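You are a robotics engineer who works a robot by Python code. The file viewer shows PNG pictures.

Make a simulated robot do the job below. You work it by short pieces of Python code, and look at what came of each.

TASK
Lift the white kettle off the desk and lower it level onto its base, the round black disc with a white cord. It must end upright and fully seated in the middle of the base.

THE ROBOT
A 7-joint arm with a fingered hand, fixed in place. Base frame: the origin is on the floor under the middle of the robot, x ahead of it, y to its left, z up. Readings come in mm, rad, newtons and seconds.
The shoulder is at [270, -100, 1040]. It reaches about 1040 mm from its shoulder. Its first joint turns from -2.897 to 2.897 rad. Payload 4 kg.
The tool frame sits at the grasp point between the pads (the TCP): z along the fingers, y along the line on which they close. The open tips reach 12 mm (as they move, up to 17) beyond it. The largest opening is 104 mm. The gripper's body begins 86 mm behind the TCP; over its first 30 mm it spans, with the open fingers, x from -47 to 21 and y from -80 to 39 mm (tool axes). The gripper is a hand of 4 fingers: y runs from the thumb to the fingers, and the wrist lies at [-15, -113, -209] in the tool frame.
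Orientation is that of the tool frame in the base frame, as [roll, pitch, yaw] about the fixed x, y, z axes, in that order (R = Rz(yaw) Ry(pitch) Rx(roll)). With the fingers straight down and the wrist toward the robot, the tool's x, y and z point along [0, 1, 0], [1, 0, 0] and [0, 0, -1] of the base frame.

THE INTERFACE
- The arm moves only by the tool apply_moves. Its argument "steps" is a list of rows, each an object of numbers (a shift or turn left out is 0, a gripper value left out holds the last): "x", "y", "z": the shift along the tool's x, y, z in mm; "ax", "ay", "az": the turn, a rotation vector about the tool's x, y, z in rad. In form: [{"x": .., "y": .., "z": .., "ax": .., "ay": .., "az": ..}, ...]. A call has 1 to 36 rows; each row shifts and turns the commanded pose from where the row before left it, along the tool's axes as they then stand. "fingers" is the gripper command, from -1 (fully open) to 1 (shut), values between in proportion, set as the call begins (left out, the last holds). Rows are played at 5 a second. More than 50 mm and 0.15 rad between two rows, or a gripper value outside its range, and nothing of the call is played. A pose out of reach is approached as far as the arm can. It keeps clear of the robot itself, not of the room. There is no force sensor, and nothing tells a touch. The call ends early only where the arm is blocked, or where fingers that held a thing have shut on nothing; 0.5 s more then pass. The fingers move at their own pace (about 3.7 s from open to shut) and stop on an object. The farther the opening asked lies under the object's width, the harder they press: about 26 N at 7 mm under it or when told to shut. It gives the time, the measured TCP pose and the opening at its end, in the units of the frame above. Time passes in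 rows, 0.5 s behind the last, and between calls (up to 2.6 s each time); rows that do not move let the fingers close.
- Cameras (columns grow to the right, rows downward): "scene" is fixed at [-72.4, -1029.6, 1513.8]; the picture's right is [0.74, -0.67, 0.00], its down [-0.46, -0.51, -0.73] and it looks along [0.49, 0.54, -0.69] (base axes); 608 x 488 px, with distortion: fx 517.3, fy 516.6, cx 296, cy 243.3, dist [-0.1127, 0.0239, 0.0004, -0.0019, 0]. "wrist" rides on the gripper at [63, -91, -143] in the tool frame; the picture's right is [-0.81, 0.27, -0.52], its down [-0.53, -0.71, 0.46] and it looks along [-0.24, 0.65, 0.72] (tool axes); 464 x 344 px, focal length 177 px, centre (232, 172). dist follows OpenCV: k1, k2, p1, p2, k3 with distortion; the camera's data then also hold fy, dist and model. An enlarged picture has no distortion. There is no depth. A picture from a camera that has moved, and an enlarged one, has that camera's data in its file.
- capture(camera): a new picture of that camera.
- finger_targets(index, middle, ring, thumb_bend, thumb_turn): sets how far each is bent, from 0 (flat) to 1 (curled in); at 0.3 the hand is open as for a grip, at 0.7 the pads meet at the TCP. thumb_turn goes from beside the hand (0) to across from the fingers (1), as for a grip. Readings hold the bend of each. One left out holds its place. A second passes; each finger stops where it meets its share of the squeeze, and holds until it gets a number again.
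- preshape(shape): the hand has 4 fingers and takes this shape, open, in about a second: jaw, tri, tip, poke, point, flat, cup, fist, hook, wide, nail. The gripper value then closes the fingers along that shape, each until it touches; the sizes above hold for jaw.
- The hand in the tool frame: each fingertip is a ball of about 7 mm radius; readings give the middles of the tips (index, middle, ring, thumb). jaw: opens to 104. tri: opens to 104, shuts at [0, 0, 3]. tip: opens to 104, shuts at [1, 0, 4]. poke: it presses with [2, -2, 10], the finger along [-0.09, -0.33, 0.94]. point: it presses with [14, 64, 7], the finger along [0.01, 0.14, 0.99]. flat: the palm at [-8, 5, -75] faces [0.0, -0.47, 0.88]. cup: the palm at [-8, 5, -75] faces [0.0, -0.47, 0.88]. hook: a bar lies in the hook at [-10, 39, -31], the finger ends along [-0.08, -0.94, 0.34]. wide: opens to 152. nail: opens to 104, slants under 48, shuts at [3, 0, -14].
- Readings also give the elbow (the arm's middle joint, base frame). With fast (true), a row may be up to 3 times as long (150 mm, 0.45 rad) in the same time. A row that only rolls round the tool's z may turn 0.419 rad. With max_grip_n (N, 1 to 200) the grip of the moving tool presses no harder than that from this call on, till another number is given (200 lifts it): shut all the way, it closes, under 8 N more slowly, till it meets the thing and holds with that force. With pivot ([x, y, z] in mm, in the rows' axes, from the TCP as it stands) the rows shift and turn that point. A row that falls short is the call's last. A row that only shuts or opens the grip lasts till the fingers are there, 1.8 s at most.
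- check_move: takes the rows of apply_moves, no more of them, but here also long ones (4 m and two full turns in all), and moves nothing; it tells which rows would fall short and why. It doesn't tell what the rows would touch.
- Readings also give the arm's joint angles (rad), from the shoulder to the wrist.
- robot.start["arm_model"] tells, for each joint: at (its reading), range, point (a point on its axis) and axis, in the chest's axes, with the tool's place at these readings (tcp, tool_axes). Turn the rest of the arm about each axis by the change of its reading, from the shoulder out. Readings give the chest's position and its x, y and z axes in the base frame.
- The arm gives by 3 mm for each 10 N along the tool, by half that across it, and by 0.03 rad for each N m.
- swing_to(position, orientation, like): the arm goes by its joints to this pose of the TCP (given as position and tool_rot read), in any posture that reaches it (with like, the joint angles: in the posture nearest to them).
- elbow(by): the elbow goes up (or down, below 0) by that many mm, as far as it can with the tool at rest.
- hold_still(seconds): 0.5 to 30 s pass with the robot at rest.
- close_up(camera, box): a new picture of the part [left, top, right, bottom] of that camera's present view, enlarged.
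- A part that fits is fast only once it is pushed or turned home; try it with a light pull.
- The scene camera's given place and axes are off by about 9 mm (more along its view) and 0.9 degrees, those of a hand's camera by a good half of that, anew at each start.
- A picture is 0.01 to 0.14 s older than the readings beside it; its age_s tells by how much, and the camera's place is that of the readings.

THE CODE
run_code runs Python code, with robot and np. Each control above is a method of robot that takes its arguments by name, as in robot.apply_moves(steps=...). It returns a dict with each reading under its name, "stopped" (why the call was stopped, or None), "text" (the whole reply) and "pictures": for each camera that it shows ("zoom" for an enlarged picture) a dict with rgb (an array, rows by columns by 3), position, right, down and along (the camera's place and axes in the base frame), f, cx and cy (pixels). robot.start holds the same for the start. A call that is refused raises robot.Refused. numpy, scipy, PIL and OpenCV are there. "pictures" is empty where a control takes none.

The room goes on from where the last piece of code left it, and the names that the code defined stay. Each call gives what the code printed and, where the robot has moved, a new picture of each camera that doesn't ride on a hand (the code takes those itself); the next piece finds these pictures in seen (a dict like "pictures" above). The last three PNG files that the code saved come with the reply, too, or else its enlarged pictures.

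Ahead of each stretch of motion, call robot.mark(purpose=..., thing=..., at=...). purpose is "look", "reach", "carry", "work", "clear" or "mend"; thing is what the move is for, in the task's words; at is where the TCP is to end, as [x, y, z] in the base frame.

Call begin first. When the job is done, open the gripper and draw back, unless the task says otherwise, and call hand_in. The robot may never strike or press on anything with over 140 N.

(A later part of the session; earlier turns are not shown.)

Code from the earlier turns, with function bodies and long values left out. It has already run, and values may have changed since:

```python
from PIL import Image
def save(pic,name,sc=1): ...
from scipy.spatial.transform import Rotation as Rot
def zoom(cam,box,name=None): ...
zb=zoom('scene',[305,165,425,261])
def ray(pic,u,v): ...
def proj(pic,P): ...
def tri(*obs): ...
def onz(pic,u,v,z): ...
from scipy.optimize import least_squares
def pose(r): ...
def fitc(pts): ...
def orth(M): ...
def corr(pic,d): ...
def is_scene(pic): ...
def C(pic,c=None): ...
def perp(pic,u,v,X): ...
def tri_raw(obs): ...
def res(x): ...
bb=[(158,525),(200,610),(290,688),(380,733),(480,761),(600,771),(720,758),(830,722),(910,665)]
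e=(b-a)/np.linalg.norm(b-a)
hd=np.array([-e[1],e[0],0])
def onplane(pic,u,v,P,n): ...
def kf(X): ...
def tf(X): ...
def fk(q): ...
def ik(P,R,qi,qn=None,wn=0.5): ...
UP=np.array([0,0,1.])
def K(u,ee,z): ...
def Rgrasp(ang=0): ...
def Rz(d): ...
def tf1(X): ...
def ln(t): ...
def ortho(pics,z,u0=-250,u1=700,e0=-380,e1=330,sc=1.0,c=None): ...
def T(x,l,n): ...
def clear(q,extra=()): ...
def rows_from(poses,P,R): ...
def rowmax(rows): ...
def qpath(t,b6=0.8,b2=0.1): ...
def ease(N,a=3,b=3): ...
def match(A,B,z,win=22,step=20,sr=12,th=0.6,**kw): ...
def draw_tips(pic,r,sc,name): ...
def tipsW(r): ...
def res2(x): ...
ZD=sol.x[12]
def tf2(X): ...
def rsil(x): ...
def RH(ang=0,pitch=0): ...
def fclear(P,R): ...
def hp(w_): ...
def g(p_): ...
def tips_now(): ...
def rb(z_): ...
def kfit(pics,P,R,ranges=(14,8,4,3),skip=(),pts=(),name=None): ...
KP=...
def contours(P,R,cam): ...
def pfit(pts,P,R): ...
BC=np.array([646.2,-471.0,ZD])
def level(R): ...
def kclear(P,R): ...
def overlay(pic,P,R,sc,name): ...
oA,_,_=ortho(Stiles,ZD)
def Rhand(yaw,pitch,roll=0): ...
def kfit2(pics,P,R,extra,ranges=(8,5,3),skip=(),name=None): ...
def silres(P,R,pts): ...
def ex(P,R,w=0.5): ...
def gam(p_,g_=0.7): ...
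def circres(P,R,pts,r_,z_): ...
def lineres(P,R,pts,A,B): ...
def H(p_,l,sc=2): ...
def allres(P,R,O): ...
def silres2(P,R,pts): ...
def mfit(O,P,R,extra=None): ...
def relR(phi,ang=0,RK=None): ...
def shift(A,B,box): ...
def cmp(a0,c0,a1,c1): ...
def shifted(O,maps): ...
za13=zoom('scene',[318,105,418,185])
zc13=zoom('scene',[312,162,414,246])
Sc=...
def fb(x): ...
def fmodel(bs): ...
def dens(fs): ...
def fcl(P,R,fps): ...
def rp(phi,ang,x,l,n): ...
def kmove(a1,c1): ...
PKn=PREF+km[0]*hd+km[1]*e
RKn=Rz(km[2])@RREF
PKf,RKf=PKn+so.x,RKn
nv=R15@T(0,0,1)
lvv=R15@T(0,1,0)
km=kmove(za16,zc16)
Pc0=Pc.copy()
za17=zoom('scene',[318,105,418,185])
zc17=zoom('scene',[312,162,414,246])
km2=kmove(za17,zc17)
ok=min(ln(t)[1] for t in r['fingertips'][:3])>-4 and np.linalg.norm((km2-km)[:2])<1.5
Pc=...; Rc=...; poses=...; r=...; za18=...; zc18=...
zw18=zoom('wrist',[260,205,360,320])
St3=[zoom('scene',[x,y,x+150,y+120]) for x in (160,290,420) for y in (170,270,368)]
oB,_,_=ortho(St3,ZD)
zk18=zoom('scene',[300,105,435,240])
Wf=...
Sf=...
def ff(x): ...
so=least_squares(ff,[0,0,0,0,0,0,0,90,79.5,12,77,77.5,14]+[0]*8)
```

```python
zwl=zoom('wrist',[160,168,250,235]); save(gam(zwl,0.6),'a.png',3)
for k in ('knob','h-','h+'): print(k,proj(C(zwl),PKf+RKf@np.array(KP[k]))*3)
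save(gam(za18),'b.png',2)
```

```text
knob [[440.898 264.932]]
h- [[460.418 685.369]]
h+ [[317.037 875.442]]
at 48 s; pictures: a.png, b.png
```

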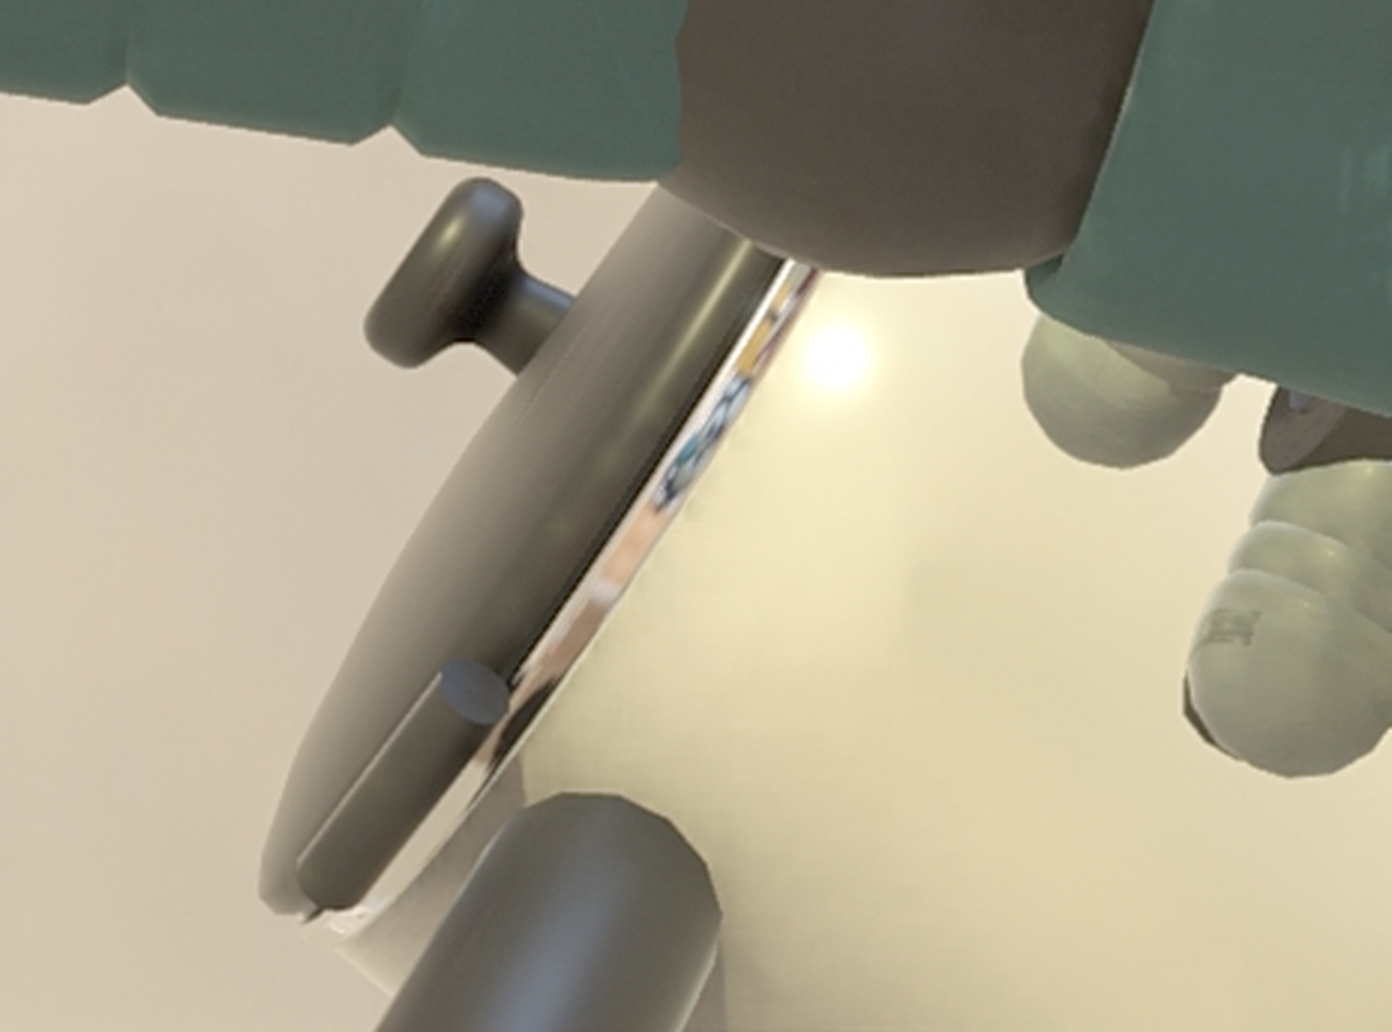

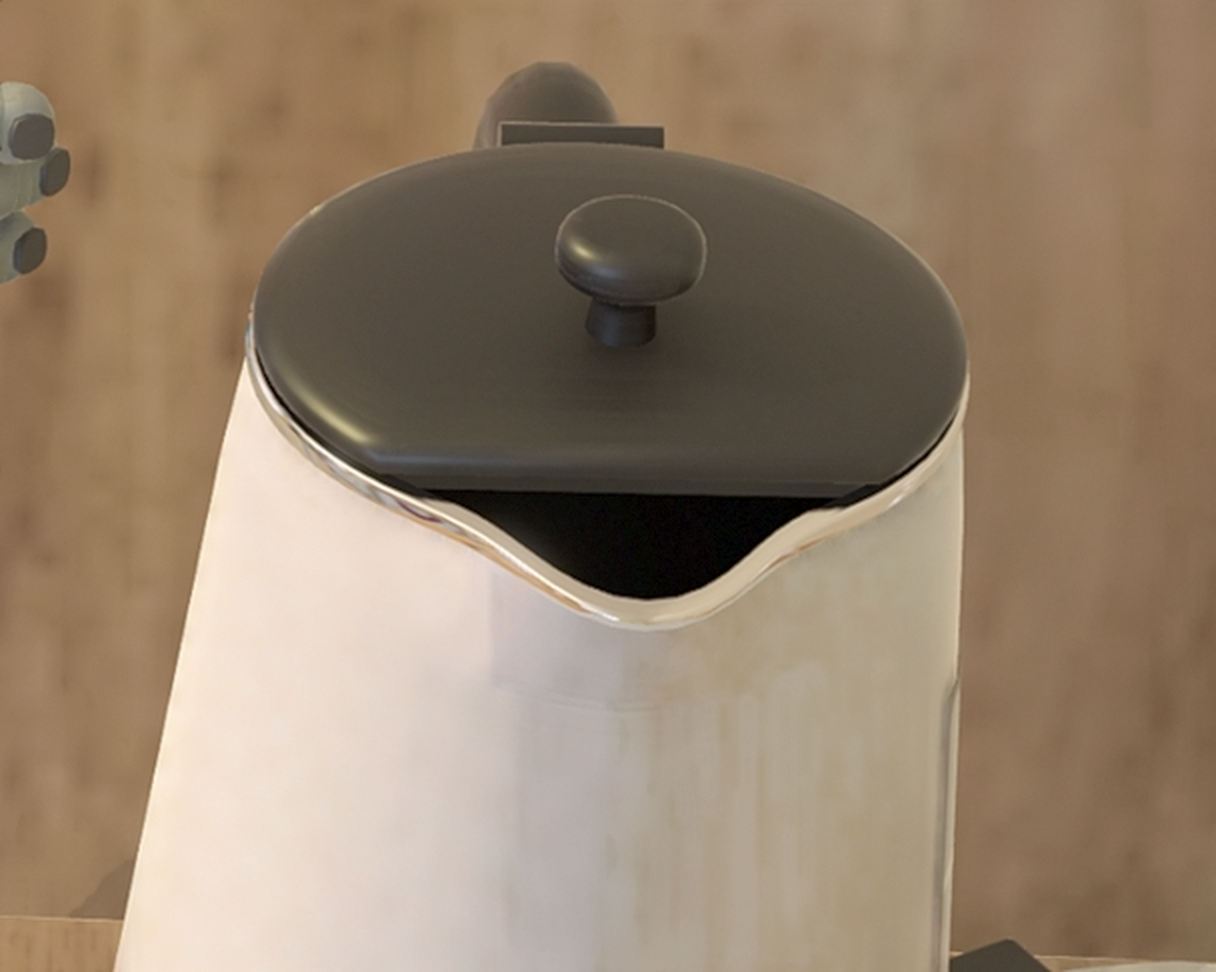

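```python
kn=tri((C(za18),631/2,250/2),(C(zwl),445/3,272/3)); h1=tri((C(za18),500/2,140/2),(C(zwl),475/3,692/3)); h2=tri((C(za18),663/2,143/2),(C(zwl),326/3,880/3)); print(kn,h1,h2)
hm=(h1[0]+h2[0])/2; top=kn[0]+(hm-kn[0])*11.9/74.4
I=np.eye(3)
fo=least_squares(lambda x:np.r_[circres(x[:3],I,Sf['white']+Wf['white'],x[3],0)],np.r_[BC+UP*29,78.5]).x
ri=least_squares(lambda x:np.r_[circres(x[:3],I,Sf['rim']+Wf['rim'],x[3],0)],np.r_[BC+UP*19,90]).x
print('lid centre',kf(top),'foot ring',kf(fo[:3]),fo[3],'rim',kf(ri[:3]),ri[3])
print('tilt deg',np.degrees(np.linalg.norm(top[:2]-fo[:2])/200),'offset',np.linalg.norm(fo[:2]-ri[:2]))
```

```text
(array([ 635. , -478.6,  996.6]), [0.8, 0.8]) (array([ 676.2, -414.7,  974. ]), [0.7, 0.7]) (array([ 696.6, -434.1,  974.3]), [0.9, 0.9])
lid centre [523.7 -34.3 231.9] foot ring [523.9 -34.5  30.1] 78.74090291951924 rim [525.6 -31.   19. ] 89.87960522752209
tilt deg 0.09203718472087717 offset 3.858585647363985
at 48 s; pictures: none, as the robot has not moved
```

Request:
hand_in()

```text
Handed in.
```

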